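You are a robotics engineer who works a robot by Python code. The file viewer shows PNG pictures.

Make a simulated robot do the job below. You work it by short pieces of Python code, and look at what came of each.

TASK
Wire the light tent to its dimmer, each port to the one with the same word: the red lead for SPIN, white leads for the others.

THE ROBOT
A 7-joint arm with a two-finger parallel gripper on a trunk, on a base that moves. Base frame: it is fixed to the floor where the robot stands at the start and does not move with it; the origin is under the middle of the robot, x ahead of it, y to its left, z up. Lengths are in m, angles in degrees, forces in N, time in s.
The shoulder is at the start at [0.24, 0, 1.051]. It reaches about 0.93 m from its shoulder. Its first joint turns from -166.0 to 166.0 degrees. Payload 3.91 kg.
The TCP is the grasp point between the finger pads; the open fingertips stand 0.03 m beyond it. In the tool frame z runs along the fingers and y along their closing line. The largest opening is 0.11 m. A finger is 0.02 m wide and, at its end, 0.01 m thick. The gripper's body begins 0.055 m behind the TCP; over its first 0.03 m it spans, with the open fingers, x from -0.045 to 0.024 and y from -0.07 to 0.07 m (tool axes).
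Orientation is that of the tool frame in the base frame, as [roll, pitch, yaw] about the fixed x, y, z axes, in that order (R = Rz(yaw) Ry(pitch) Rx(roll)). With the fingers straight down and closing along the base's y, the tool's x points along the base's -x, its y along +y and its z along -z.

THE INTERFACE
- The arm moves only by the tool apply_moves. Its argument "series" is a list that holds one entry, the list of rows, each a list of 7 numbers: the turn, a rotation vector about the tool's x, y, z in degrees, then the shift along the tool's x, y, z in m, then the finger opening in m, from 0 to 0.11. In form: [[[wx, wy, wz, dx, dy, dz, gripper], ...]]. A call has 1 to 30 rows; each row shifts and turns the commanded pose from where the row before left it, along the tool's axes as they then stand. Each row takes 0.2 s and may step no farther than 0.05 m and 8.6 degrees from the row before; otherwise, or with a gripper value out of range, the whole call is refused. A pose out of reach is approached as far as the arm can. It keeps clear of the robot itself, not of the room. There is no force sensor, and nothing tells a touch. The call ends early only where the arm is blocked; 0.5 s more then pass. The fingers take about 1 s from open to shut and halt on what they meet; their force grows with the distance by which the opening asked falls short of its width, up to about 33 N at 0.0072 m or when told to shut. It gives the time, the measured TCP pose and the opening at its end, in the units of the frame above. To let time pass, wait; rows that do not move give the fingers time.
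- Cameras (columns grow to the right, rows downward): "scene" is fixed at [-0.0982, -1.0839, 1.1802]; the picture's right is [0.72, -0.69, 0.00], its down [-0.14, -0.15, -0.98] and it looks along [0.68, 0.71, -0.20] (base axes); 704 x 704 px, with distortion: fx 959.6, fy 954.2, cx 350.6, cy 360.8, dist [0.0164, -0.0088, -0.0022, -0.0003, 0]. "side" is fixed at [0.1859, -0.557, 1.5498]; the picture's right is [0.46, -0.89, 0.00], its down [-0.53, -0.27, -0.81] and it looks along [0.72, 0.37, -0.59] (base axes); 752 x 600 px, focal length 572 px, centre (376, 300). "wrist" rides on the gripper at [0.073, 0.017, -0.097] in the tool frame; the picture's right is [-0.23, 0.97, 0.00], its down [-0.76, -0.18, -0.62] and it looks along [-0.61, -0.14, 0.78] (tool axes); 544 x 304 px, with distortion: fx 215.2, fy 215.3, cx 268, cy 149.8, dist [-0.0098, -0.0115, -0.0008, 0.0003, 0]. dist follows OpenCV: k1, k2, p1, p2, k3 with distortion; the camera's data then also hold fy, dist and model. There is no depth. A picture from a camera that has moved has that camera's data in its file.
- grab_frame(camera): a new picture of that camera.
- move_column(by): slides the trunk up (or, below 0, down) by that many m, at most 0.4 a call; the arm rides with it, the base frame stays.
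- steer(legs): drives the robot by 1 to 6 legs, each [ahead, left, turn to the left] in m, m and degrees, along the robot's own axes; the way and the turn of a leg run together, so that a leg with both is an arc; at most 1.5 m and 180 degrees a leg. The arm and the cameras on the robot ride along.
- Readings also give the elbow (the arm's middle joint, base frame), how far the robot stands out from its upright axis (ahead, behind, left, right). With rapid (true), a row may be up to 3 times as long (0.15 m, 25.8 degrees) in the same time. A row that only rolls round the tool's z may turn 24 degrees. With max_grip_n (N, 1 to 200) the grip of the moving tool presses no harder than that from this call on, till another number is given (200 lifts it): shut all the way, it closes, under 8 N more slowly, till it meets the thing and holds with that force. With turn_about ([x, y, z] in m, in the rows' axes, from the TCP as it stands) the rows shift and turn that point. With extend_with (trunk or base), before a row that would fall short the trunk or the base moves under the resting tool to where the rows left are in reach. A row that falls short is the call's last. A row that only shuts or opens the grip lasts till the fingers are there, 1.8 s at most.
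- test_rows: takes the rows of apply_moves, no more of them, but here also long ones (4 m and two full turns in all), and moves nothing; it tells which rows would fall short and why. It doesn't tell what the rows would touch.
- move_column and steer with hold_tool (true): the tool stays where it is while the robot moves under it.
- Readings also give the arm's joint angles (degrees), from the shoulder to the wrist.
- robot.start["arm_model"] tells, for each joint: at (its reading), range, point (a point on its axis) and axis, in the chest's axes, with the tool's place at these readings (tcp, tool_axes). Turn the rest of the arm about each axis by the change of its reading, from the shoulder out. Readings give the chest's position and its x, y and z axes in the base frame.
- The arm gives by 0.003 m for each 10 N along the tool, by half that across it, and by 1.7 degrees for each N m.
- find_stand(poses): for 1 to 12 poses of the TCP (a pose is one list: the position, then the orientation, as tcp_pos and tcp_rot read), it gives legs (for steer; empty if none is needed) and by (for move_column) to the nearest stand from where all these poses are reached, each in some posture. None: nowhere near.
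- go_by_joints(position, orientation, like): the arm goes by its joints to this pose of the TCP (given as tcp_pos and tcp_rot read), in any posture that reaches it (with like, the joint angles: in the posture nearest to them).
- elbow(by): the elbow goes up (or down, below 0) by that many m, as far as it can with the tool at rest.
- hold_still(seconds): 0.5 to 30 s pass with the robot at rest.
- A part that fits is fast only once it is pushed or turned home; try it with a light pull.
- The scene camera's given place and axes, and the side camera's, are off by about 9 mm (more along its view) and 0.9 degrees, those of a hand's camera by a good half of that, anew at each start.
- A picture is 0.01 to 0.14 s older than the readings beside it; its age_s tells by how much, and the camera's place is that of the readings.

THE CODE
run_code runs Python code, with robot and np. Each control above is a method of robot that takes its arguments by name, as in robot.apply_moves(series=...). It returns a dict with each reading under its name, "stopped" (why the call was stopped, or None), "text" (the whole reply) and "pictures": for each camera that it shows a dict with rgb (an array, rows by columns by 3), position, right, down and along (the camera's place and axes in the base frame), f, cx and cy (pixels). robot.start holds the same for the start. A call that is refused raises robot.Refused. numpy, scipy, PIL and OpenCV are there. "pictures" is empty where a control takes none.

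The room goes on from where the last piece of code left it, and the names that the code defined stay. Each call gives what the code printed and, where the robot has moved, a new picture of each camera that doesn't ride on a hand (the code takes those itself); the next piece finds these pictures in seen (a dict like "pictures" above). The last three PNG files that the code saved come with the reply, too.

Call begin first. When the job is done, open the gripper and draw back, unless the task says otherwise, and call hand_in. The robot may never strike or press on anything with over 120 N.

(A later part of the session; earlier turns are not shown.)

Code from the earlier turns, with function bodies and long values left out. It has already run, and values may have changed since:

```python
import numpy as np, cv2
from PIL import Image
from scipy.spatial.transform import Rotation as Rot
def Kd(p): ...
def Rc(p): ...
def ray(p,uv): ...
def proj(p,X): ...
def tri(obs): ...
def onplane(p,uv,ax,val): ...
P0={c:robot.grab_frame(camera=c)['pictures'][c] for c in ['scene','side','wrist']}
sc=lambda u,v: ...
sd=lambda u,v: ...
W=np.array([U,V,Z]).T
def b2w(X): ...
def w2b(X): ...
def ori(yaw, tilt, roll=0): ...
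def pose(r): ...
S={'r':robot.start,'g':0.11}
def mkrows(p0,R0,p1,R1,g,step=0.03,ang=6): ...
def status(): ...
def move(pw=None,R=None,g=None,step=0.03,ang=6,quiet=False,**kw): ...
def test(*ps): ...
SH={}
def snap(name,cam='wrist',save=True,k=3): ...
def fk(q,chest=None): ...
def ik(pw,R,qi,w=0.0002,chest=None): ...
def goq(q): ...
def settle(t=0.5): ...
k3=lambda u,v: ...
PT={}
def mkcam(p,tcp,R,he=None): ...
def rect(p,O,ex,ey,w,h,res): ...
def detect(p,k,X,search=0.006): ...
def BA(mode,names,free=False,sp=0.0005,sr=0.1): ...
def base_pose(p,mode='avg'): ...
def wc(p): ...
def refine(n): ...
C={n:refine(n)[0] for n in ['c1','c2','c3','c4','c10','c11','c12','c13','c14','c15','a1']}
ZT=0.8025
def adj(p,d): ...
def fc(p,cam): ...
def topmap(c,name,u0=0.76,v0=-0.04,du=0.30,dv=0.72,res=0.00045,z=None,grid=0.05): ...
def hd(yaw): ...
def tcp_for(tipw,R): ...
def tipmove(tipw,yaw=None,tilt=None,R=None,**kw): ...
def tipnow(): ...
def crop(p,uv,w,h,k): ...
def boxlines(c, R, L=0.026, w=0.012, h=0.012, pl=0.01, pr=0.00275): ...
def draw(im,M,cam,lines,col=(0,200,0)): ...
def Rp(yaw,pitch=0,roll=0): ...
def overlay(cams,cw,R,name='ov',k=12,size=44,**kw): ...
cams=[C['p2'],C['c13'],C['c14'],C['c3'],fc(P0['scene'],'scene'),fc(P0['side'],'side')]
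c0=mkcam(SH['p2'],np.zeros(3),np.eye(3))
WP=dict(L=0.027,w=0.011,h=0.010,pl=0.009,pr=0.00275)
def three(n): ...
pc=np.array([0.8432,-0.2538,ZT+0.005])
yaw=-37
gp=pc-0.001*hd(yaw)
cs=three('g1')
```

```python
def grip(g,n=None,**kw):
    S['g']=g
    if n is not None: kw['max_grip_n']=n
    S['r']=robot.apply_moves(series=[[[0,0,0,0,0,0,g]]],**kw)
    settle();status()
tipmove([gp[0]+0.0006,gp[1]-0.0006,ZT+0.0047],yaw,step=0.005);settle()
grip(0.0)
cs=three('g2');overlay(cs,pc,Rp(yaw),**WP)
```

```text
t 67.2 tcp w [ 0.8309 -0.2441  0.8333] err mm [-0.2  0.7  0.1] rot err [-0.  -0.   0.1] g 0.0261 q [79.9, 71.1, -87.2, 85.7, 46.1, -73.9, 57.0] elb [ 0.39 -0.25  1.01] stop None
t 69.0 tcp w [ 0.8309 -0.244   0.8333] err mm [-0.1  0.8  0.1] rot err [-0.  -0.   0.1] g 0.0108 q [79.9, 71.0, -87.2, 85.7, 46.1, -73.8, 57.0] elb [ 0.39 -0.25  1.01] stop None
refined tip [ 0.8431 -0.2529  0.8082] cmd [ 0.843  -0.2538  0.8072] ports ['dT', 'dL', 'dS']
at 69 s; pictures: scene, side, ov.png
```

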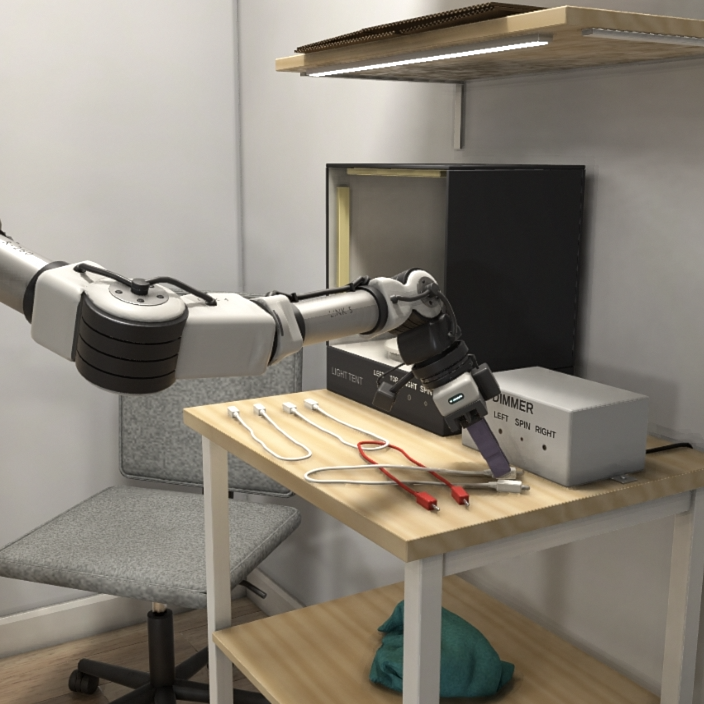

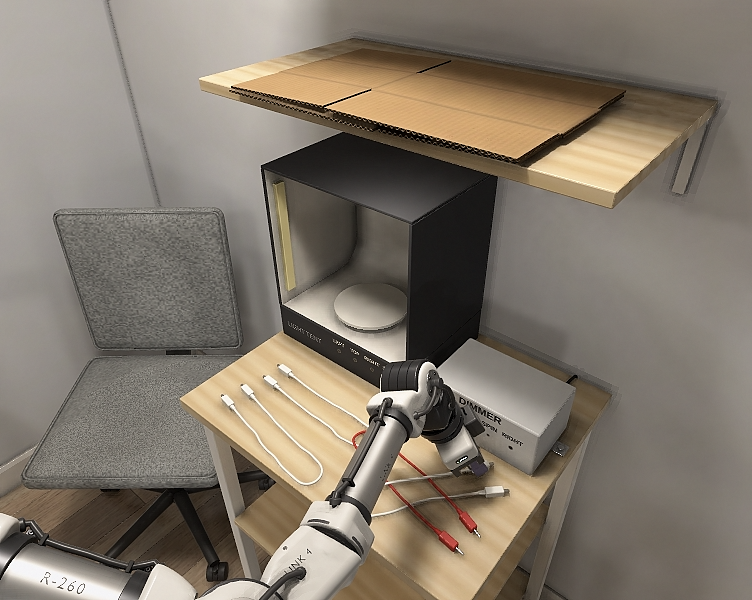

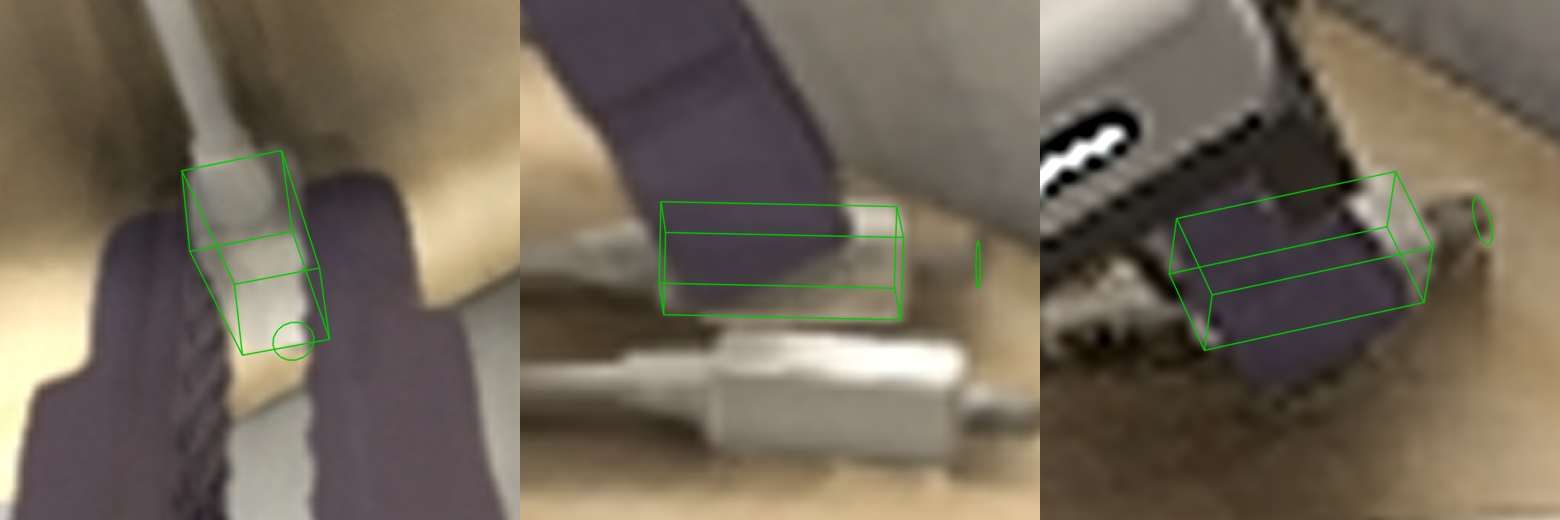

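```python
FY=-0.48
H={}
def set_hold(n,pc,yaw,pitch=0):
    t,R=SH[n]['t'],SH[n]['Rr']
    c=R.T@(w2b(pc)-t);print('plug centre in tool',c);c[1]=0
    Rr=R.T@Rp(yaw,pitch);f=Rr[:,0].copy();f[1]=0;f/=np.linalg.norm(f);l=np.array([0,1.,0])
    H['c']=c;H['R']=np.array([f,l,np.cross(f,l)]).T
def plug_pose(t,R): return b2w(t+R@H['c']),R@H['R']
def plugmove(cw,yaw=FY,pitch=0,**kw):
    R=Rp(yaw,pitch)@H['R'].T
    return move(b2w(w2b(cw)-R@H['c']),R,**kw)
def front(port,gap,D):
    # body centre when pin tip is gap before the face
    return b2w(PT[port])-hd(FY)*(gap+D['pl']+D['L']/2)
def look(n,D,port=None):
    cs=three(n);c,R=plug_pose(SH[n]['t'],SH[n]['Rr'])
    if port:
        tip=w2b(c)+R[:,0]*(D['L']/2+D['pl']);print('pin tip - port (mm)',(b2w(tip-PT[port])*1000).round(2),'axis',b2w(R[:,0]))
    overlay(cs,c,R,**D);return cs
set_hold('g2',pc,yaw)
plugmove([0.838,-0.25,0.83],-37,step=0.01,quiet=True)
plugmove([0.815,-0.21,0.85],-25,step=0.015,quiet=True)
plugmove([0.815,-0.06,0.85],0,step=0.015,quiet=True)
plugmove(front('tR',0.015,WP),step=0.015);settle()
cs=look('i1',WP,'tR')
snap('w')
```

```text
plug centre in tool [-0.0002 -0.0006  0.0309]
t 75.1 tcp w [ 0.8261 -0.003   0.8662] err mm [-2.4  0.4 -0.8] rot err [ 0.17 -0.08  0.48] g 0.0108 q [70.9, 72.0, -88.8, 103.8, 51.6, -73.7, 45.9] elb [ 0.44 -0.23  1.02] stop None
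refined tip [ 0.8418 -0.0041  0.8403] cmd [ 0.8435 -0.0036  0.841 ] ports ['tL', 'tT', 'dT', 'dL', 'dS', 'dR']
pin tip - port (mm) [-16.64  -0.15  -0.7 ] axis [ 1.     -0.0017  0.0015]
at 76 s; pictures: scene, side, ov.png, w.png
```

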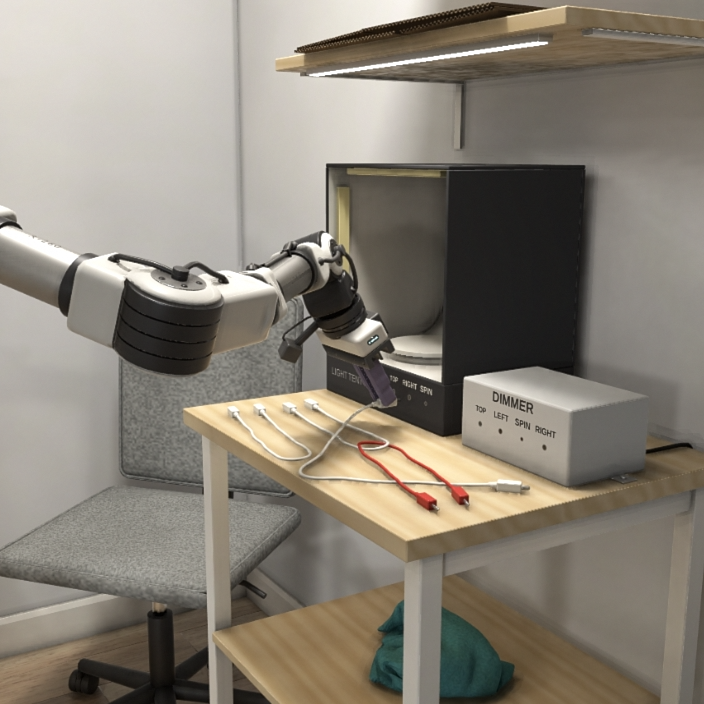

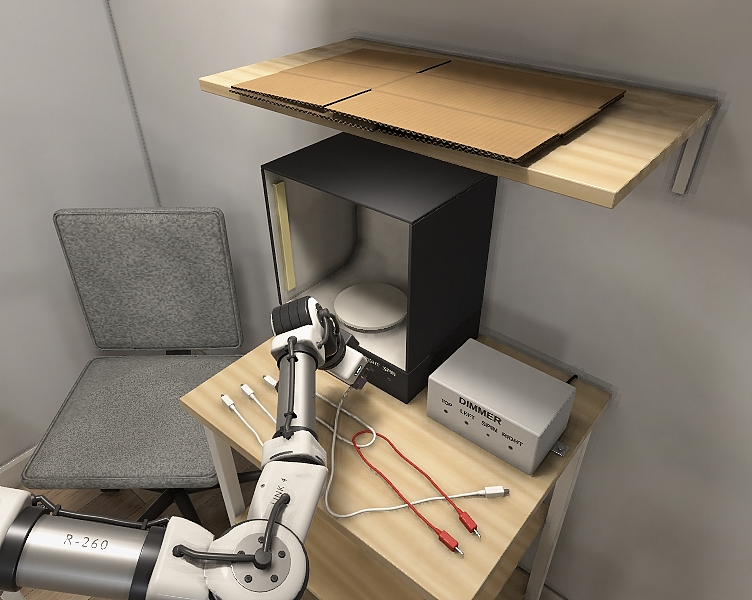

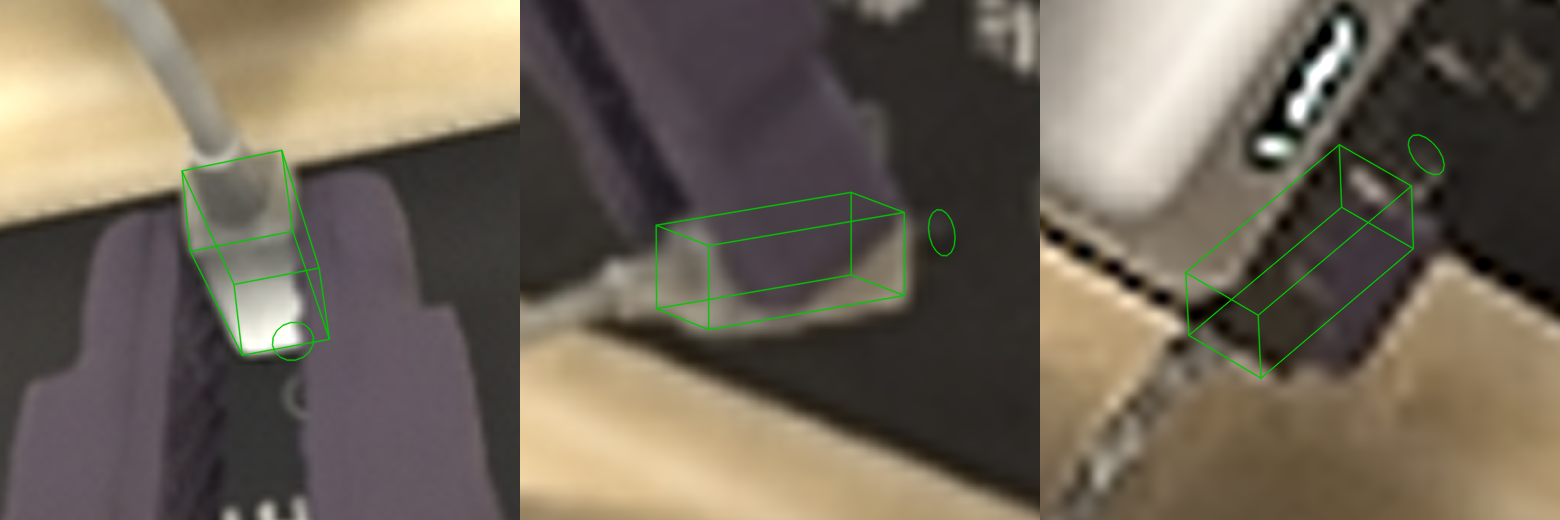

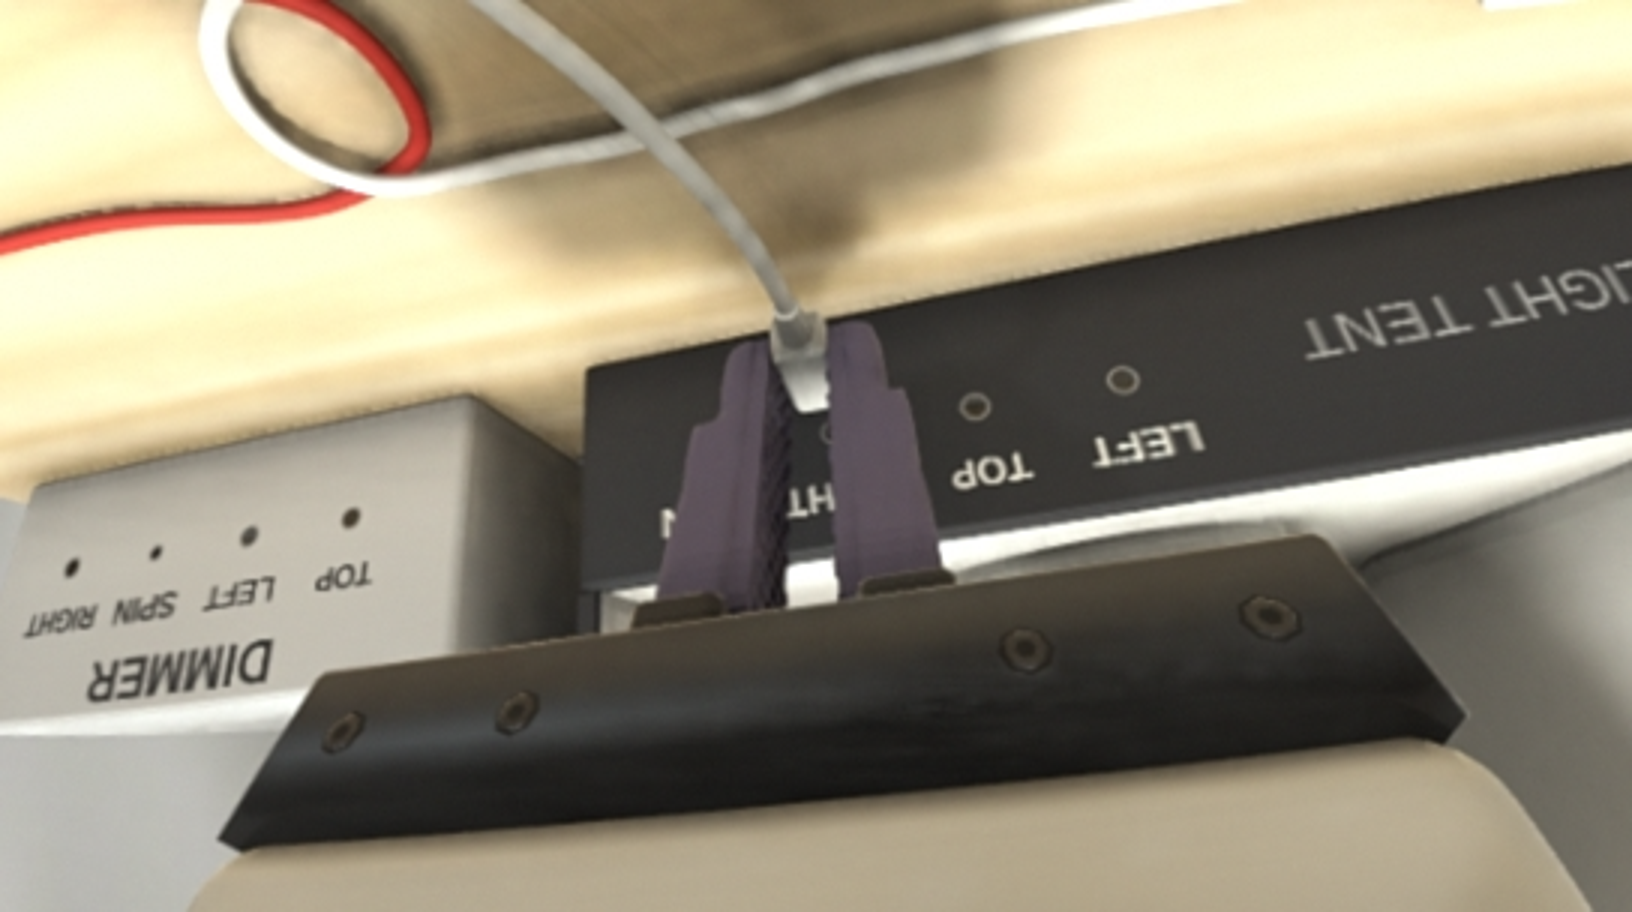

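```python
H['c'][1]=0.0004
def nudge(d,**kw): return move(b2w(S['p'])+np.array(d),quiet=True,**kw)
def tiperr(port,D,n='tmp'):
    snap(n,save=False);c,t,R,ob=refine(n);cw,Rr=plug_pose(t,R)
    tip=w2b(cw)+Rr[:,0]*(D['L']/2+D['pl']);e=b2w(tip-PT[port])
    print('  tip-port mm',(e*1000).round(2),'axis',b2w(Rr[:,0]).round(3),'n',len(ob));return e
def align(port,D,gap,tol=0.00025,it=5):
    for i in range(it):
        e=tiperr(port,D);d=-e-hd(FY)*gap
        if np.abs(d[1:]).max()<tol and abs(d[0])<0.001: return True
        nudge(d,step=0.004);settle()
    return False
print(align('tR',WP,0.002))
cs=look('i2',WP,'tR')
```

```text
tip-port mm [-16.64   0.24  -0.7 ] axis [ 1.    -0.002  0.002] n 6
  tip-port mm [-1.71  0.45  1.01] axis [ 1.    -0.002  0.001] n 7
  tip-port mm [-1.73  0.46  0.99] axis [ 1.    -0.002  0.001] n 7
  tip-port mm [-2.32 -0.37 -1.1 ] axis [ 1.    -0.002  0.001] n 6
  tip-port mm [-1.65  0.47 -0.14] axis [ 1.    -0.002  0.001] n 7
False
refined tip [ 0.8562 -0.0046  0.8408] cmd [ 0.8575 -0.0048  0.841 ] ports ['tL', 'tT', 'dT', 'dL', 'dS', 'dR']
pin tip - port (mm) [-2.22 -0.3  -0.25] axis [ 1.     -0.0026 -0.0002]
at 81 s; pictures: scene, side, ov.png
```

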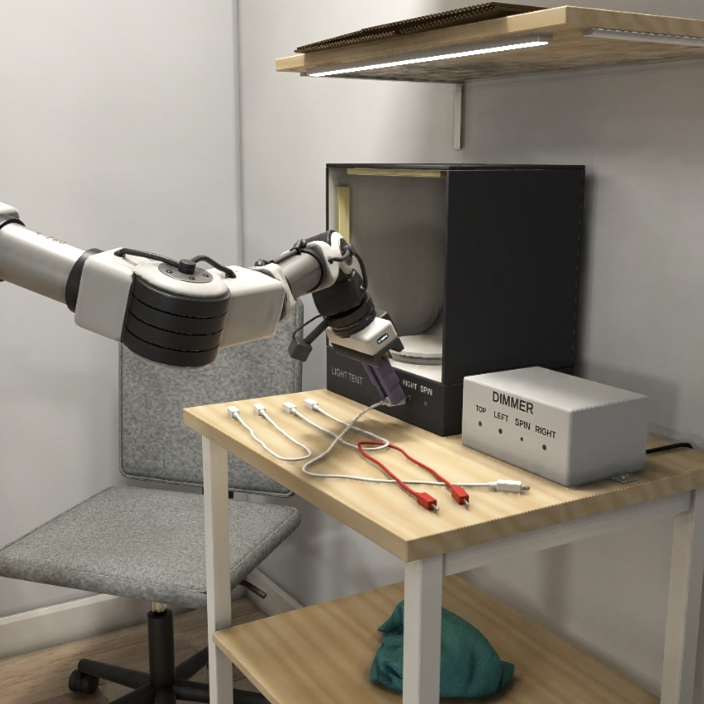

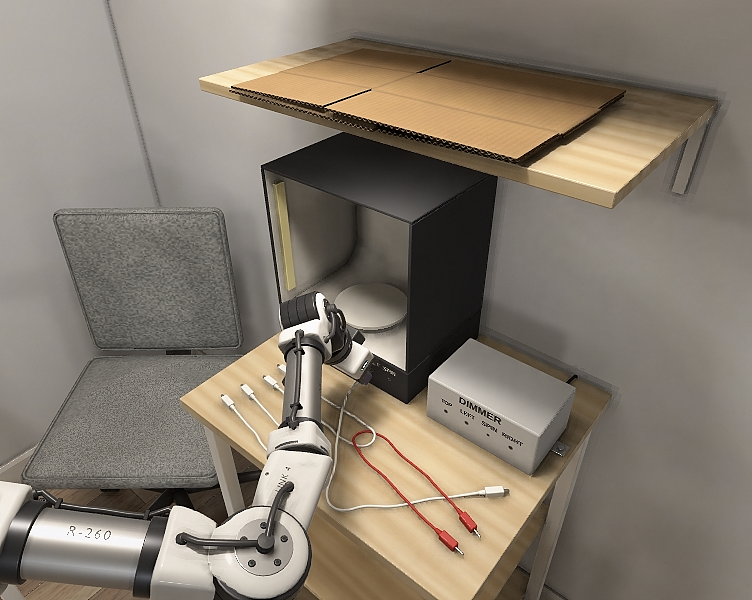

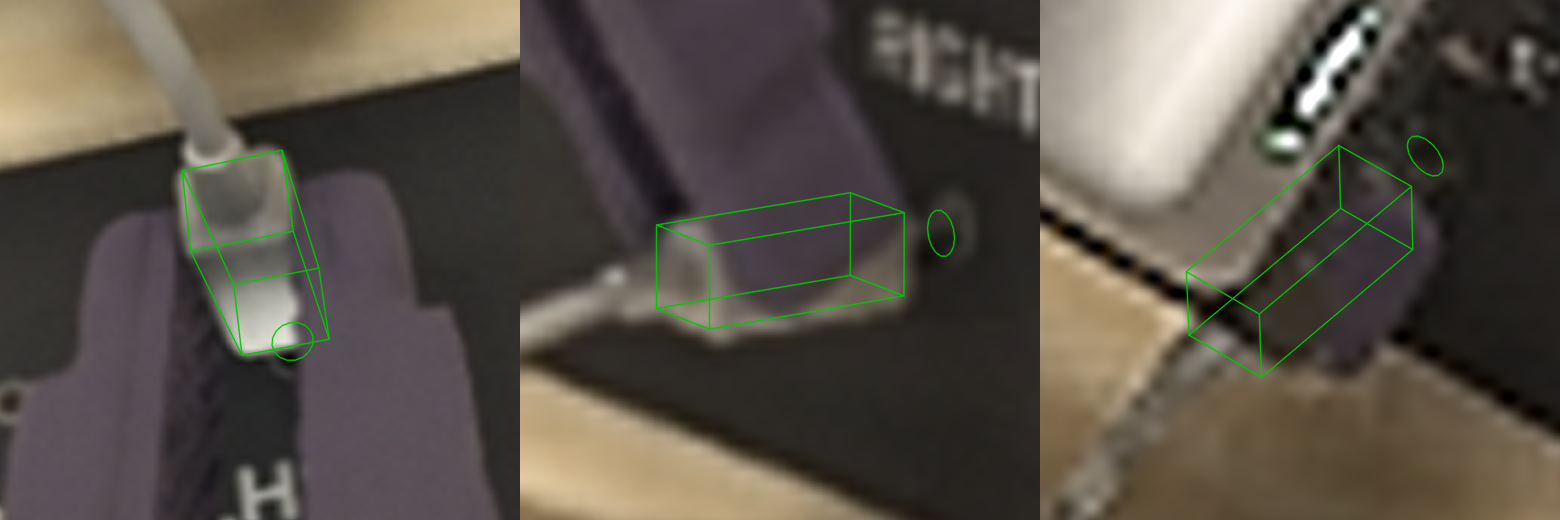

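```python
for i in range(4):
    nudge(hd(FY)*0.0025,step=0.00125);settle();e=tiperr('tR',WP);status()
cs=look('i3',WP,'tR')
```

```text
tip-port mm [-0.45  0.27  0.69] axis [1.    0.    0.002] n 6
t 82.5 tcp w [ 0.8417 -0.0031  0.8667] err mm [-3.3  1.6 -0.2] rot err [ 0.26 -0.08  0.53] g 0.0108 q [68.8, 72.8, -88.4, 100.3, 52.7, -72.3, 44.8] elb [ 0.45 -0.22  1.03] stop None
  tip-port mm [1.54 0.43 0.71] axis [ 1.    -0.002 -0.001] n 7
t 83.8 tcp w [ 0.8451 -0.0039  0.8676] err mm [-2.4  0.8  0.7] rot err [0.17 0.02 0.38] g 0.0108 q [68.5, 72.9, -88.2, 99.8, 52.9, -72.4, 44.6] elb [ 0.46 -0.22  1.03] stop None
  tip-port mm [3.04 0.45 0.71] axis [ 1.    -0.001 -0.003] n 7
t 85.0 tcp w [ 0.8468 -0.0033  0.8689] err mm [-3.2  1.5  2. ] rot err [0.26 0.22 0.53] g 0.0108 q [68.2, 72.9, -88.1, 99.3, 53.2, -72.4, 44.2] elb [ 0.45 -0.22  1.03] stop None
  tip-port mm [4.32 0.41 0.7 ] axis [ 1.    -0.002 -0.008] n 6
t 86.1 tcp w [ 0.8485 -0.0032  0.8678] err mm [-4.   1.5  0.9] rot err [0.09 0.52 0.43] g 0.0108 q [67.8, 73.0, -87.9, 98.8, 53.4, -72.6, 44.1] elb [ 0.46 -0.22  1.03] stop None
refined tip [ 0.8628 -0.0039  0.8419] cmd [ 0.8675 -0.0049  0.841 ] ports ['tL', 'tT', 'tS', 'dT', 'dL', 'dS']
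pin tip - port (mm) [4.32 0.41 0.7 ] axis [ 1.     -0.002  -0.0084]
at 86 s; pictures: scene, side, ov.png
```

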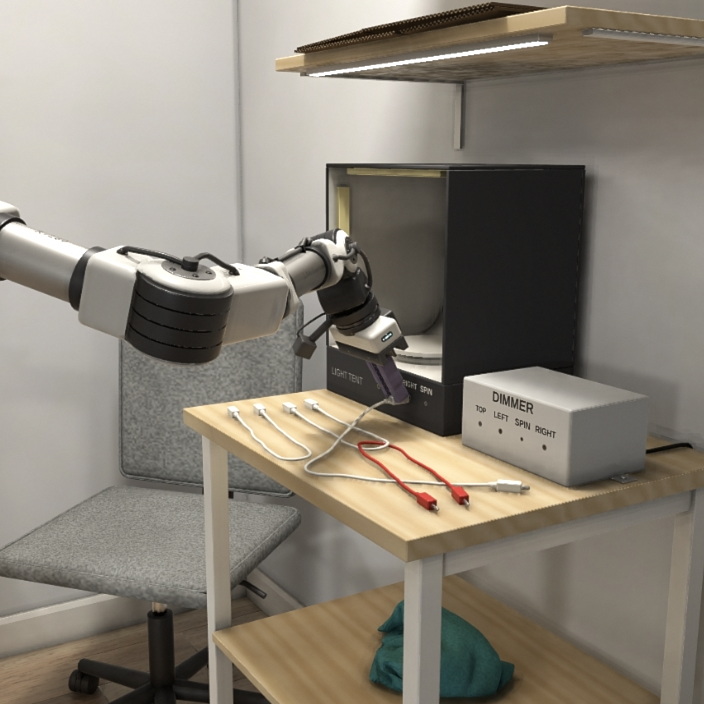

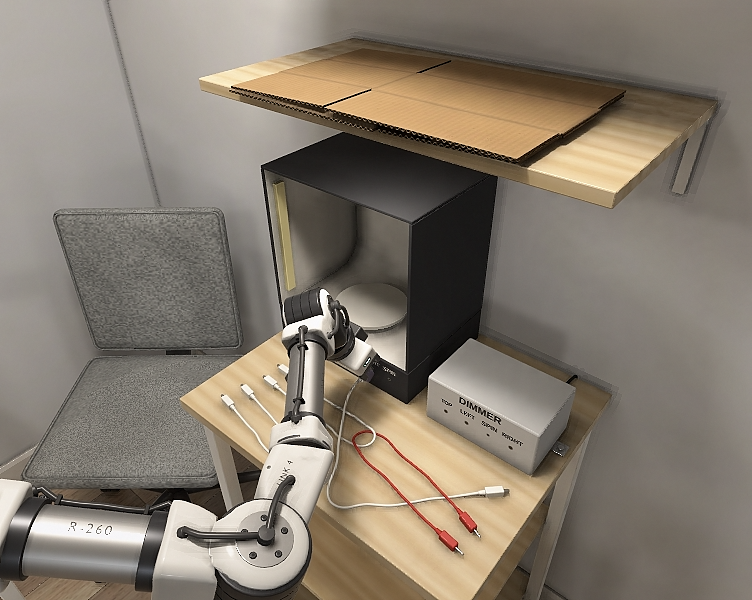

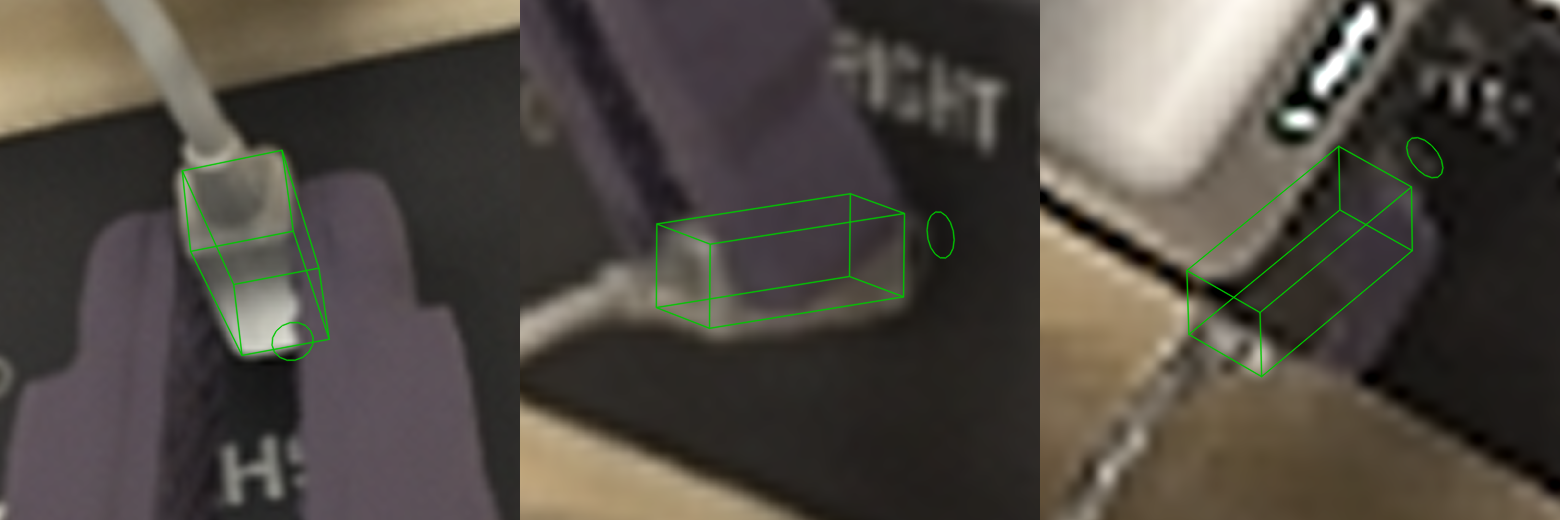

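```python
nudge(hd(FY)*0.0025+[0,0.0006,0.0006],step=0.00125);settle();e=tiperr('tR',WP);status()
for i in range(3):
    nudge(hd(FY)*0.0025,step=0.00125);settle();e=tiperr('tR',WP);status()
cs=look('i4',WP,'tR')
```

```text
tip-port mm [7.75 0.4  0.74] axis [ 1.    -0.003 -0.008] n 6
t 87.4 tcp w [ 0.8525 -0.0046  0.8695] err mm [-2.4 -0.4  2. ] rot err [0.   0.52 0.28] g 0.0108 q [67.4, 73.1, -87.7, 98.1, 53.5, -72.5, 43.9] elb [ 0.46 -0.22  1.03] stop None
  tip-port mm [8.16 0.38 0.75] axis [ 1.    -0.003 -0.011] n 6
t 88.6 tcp w [ 0.8525 -0.0038  0.868 ] err mm [-5.   0.4  0.5] rot err [0.26 0.62 0.43] g 0.0108 q [67.2, 73.1, -87.6, 97.7, 53.8, -72.5, 43.7] elb [ 0.46 -0.21  1.03] stop None
  tip-port mm [8.21 0.38 0.71] axis [ 1.    -0.002 -0.018] n 6
t 89.7 tcp w [ 0.8528 -0.0038  0.8683] err mm [-7.2  0.4  0.8] rot err [0.36 1.02 0.38] g 0.0108 q [66.9, 73.2, -87.5, 97.3, 54.3, -72.8, 43.4] elb [ 0.46 -0.22  1.03] stop None
  tip-port mm [8.24 0.42 0.65] axis [ 1.    -0.005 -0.027] n 6
t 91.1 tcp w [ 0.853  -0.0037  0.8685] err mm [-9.5  0.5  1. ] rot err [0.19 1.52 0.18] g 0.0108 q [66.6, 73.3, -87.4, 96.9, 54.7, -73.2, 43.3] elb [ 0.46 -0.21  1.03] stop None
refined tip [ 0.8667 -0.0038  0.8423] cmd [ 0.8775 -0.0044  0.8416] ports ['tL', 'tT', 'tS', 'dT', 'dL', 'dS']
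pin tip - port (mm) [8.24 0.41 0.65] axis [ 0.9996 -0.0046 -0.0269]
at 91 s; pictures: scene, side, ov.png
```

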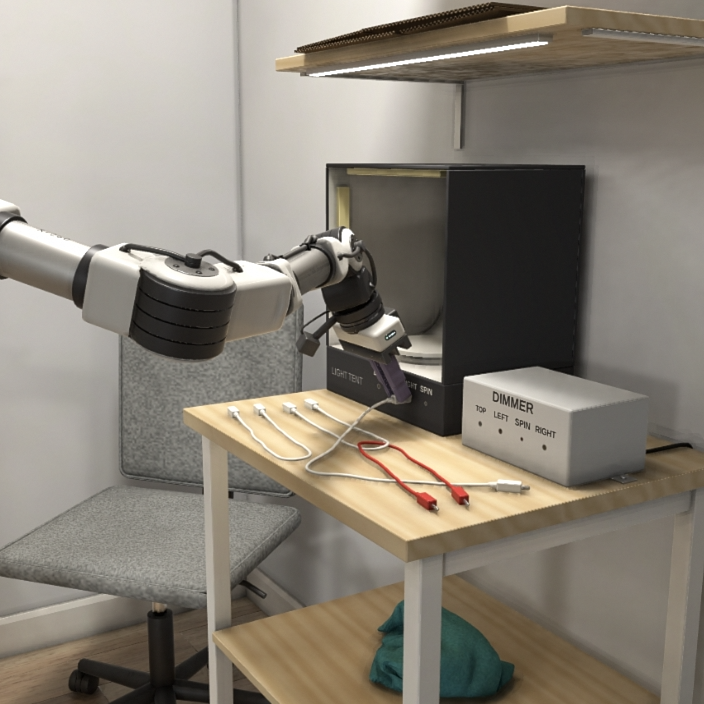

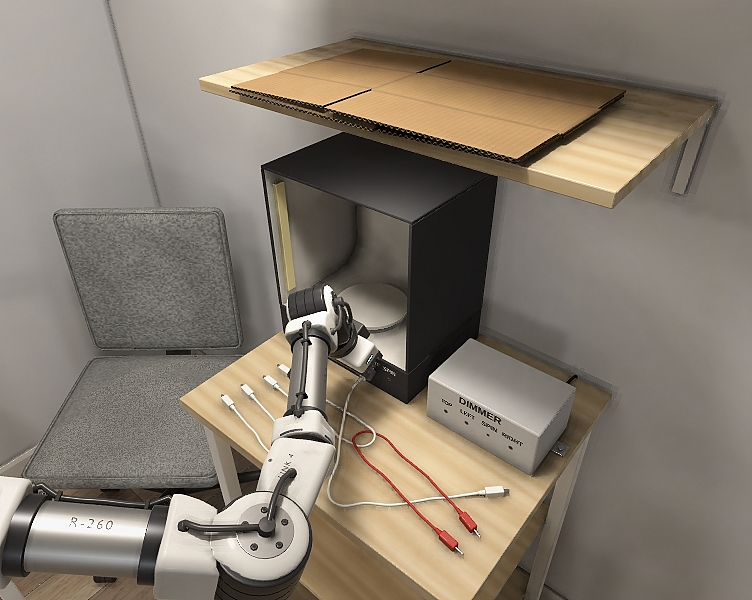

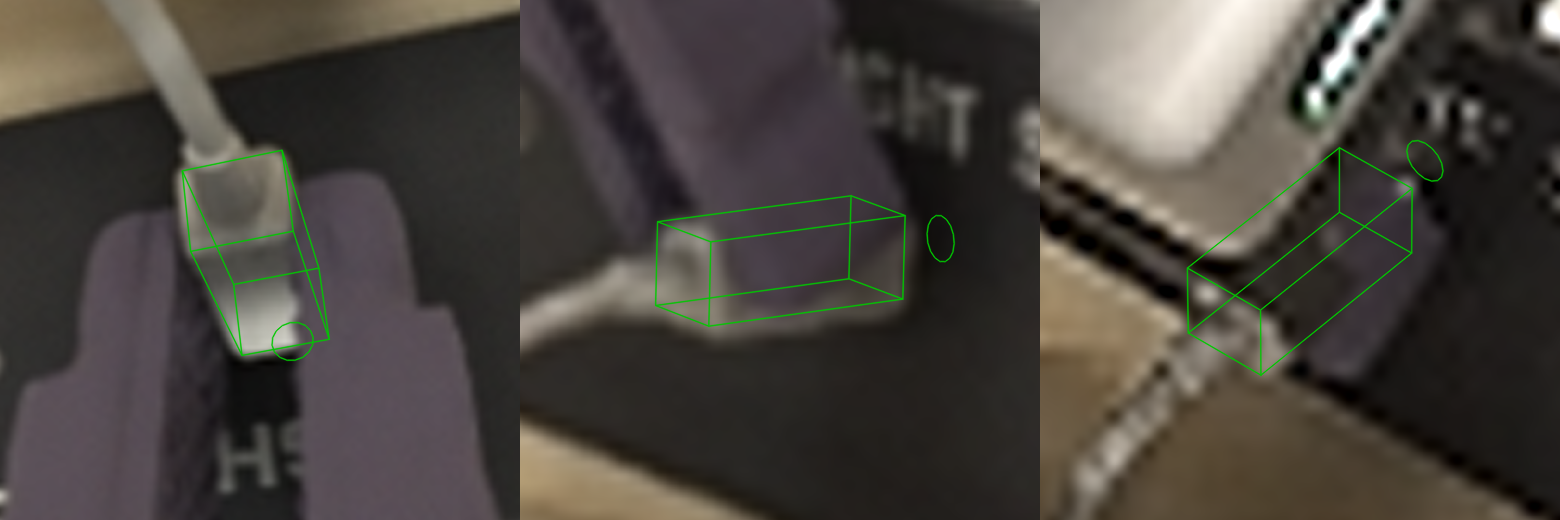

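```python
nudge(-hd(FY)*0.009,step=0.003);settle();e=tiperr('tR',WP);status()
nudge(-hd(FY)*0.0025,step=0.00125);settle();e=tiperr('tR',WP);status()
nudge(-hd(FY)*0.0015,step=0.00125);settle();e=tiperr('tR',WP);status()
```

```text
tip-port mm [8.13 0.41 0.8 ] axis [ 1.    -0.002 -0.002] n 6
t 92.7 tcp w [ 0.8523 -0.0038  0.8677] err mm [-1.2  0.3  0.2] rot err [0.17 0.12 0.48] g 0.0108 q [67.5, 72.7, -87.5, 98.3, 53.1, -72.4, 43.8] elb [ 0.46 -0.22  1.03] stop None
  tip-port mm [8.09 0.42 0.79] axis [ 1.    -0.001  0.005] n 6
t 94.0 tcp w [ 0.852  -0.0039  0.8675] err mm [ 1.   0.2 -0. ] rot err [ 0.17 -0.28  0.48] g 0.0108 q [67.8, 72.5, -87.6, 98.6, 52.6, -72.2, 43.9] elb [ 0.46 -0.22  1.03] stop None
  tip-port mm [7.96 0.39 0.83] axis [1.    0.001 0.01 ] n 6
t 95.0 tcp w [ 0.8504 -0.0024  0.8677] err mm [0.9 1.7 0.2] rot err [ 0.26 -0.58  0.53] g 0.0108 q [68.0, 72.4, -87.7, 98.9, 52.4, -72.0, 43.9] elb [ 0.46 -0.22  1.02] stop None
at 95 s; pictures: scene, side
```

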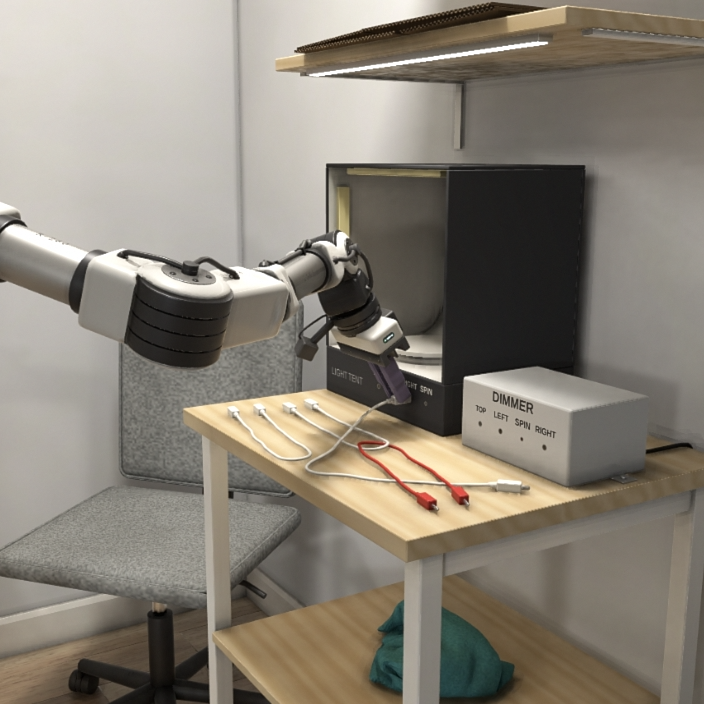

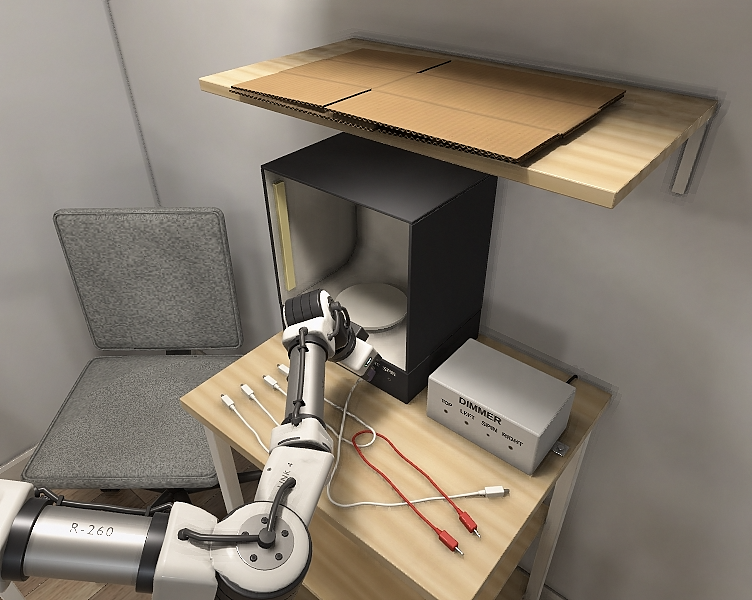

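```python
nudge(hd(FY)*0.012,step=0.002);settle();e=tiperr('tR',WP)
nudge(-hd(FY)*0.0075,step=0.003);settle();e=tiperr('tR',WP)
grip(0.024)
nudge([-0.018,0,0.035],step=0.008);settle()
cs=three('r1');overlay(cs,front('tR',-0.009,WP),Rp(FY),**WP)
tipmove([0.80,-0.08,0.90],0,15);settle();snap('w')
```

```text
tip-port mm [8.23 0.4  0.67] axis [ 1.    -0.004 -0.023] n 5
  tip-port mm [8.16 0.41 0.8 ] axis [ 1.    -0.002 -0.002] n 6
t 99.6 tcp w [ 0.852  -0.0034  0.8688] err mm [-2.   0.8  1.3] rot err [0.09 0.12 0.23] g 0.0243 q [67.4, 72.8, -87.8, 98.1, 52.9, -72.2, 44.1] elb [ 0.46 -0.21  1.03] stop None
refined tip [ 0.8492 -0.0039  0.8767] cmd [ 0.851  -0.0043  0.8766] ports ['tL', 'tT', 'tS', 'dT', 'dL', 'dS', 'dR']
t 102.7 tcp w [ 0.7892 -0.0788  0.9287] err mm [-3.1  1.2 -0.3] rot err [ 0.19  0.1  -0.05] g 0.0243 q [75.4, 79.7, -82.3, 99.9, 72.7, -86.7, 34.4] elb [ 0.42 -0.26  1.07] stop None
at 103 s; pictures: scene, side, ov.png, w.png
```

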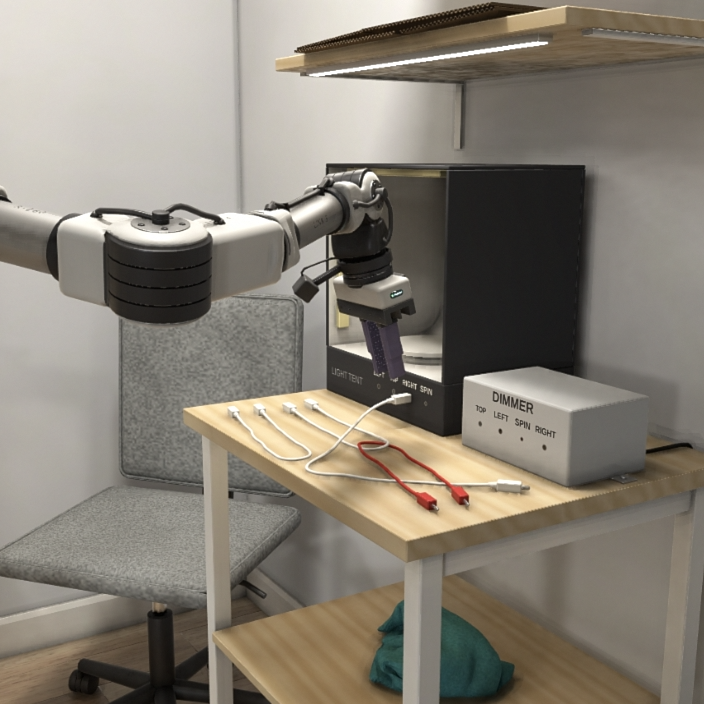

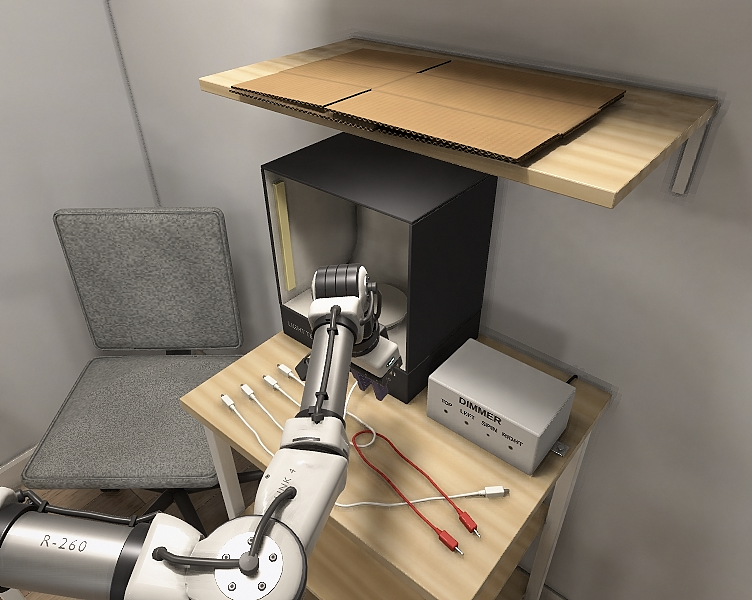

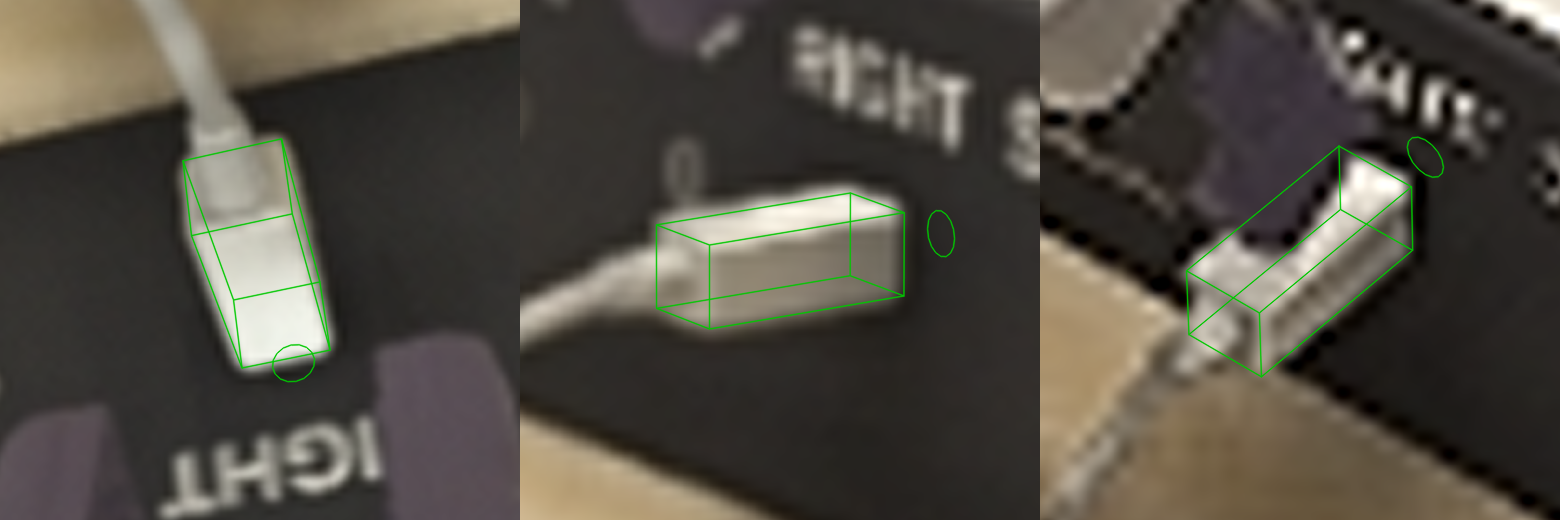

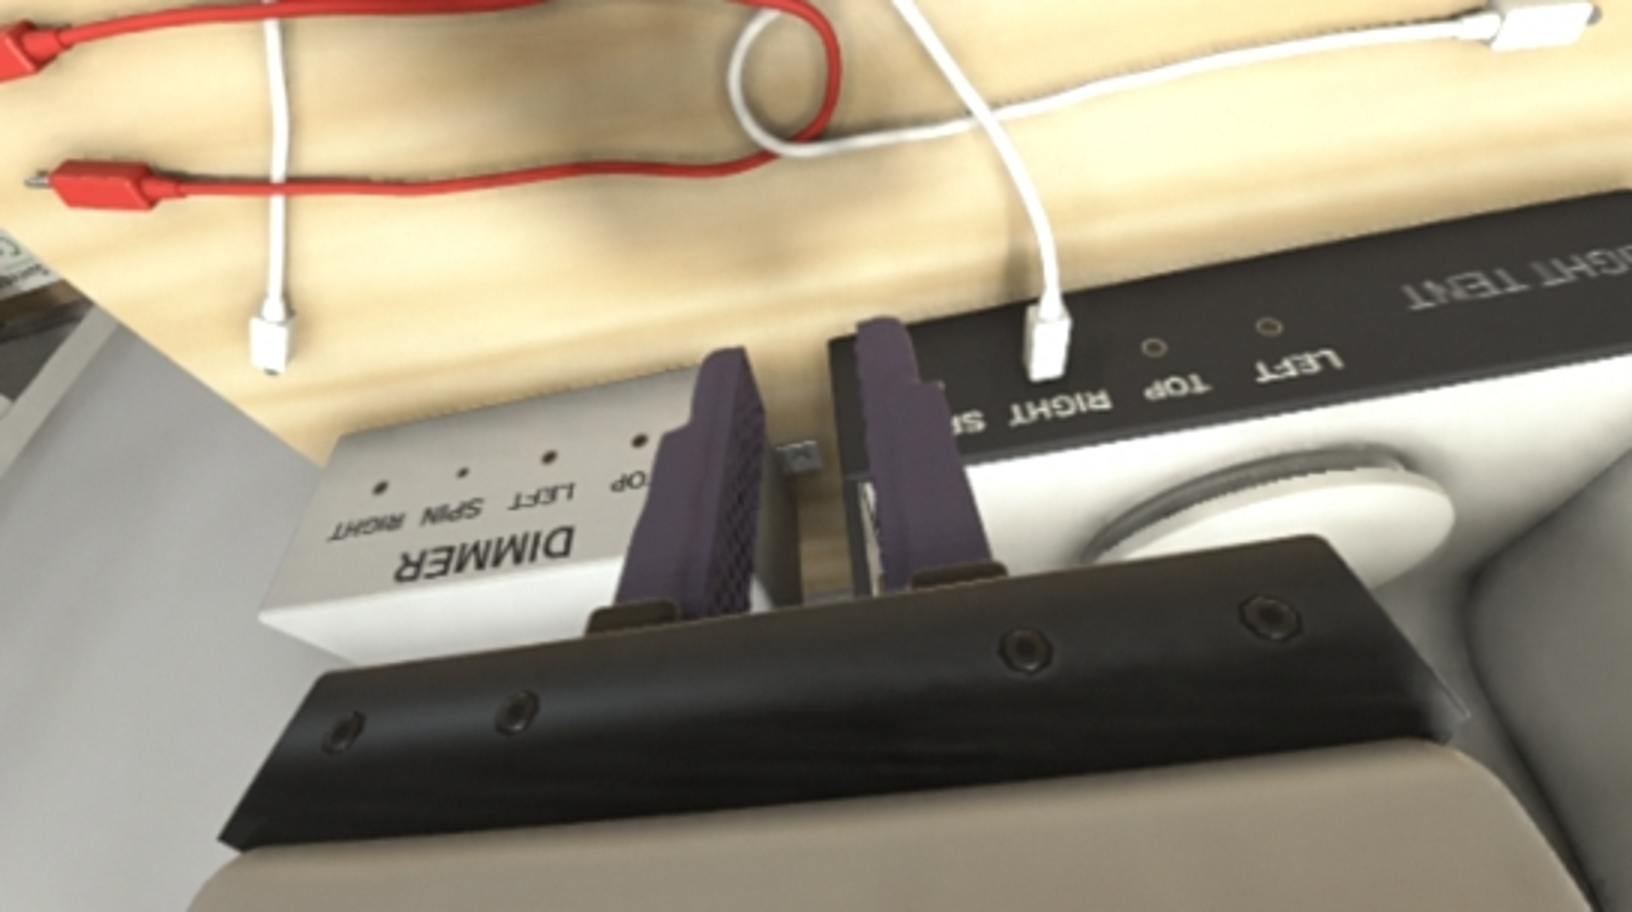

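```python
WP=dict(L=0.027,w=0.0112,h=0.011,pl=0.009,pr=0.00275);ZP=0.8068
HREF=dict(c=H['c']+ori(FY,30).T@w2b([0.0008,-0.0004,-0.00075]),R=H['R'].copy());print(HREF)
yaw=-46;pc=np.array([0.8175,-0.2935,ZP])
tipmove([0.80,-0.25,0.87],-30,quiet=True,g=0.028)
tipmove(pc-0.012*hd(yaw)+[0,0,0.028],yaw);settle()
cs=three('h2');overlay(cs,pc,Rp(yaw),**WP)
```

```text
{'c': array([-0.0005,  0.    ,  0.0319]), 'R': array([[-0.8659,  0.    , -0.5003],
       [ 0.    ,  1.    ,  0.    ],
       [ 0.5003,  0.    , -0.8659]])}
t 105.8 tcp w [ 0.7975 -0.2723  0.8627] err mm [-1.2  1.7  1.9] rot err [0.13 0.01 0.15] g 0.0276 q [84.1, 73.0, -86.5, 90.0, 46.3, -79.6, 64.2] elb [ 0.37 -0.27  1.03] stop None
refined tip [ 0.8094 -0.2831  0.8354] cmd [ 0.8092 -0.2849  0.8348] ports ['dL', 'dS', 'dR']
at 106 s; pictures: scene, side, ov.png
```

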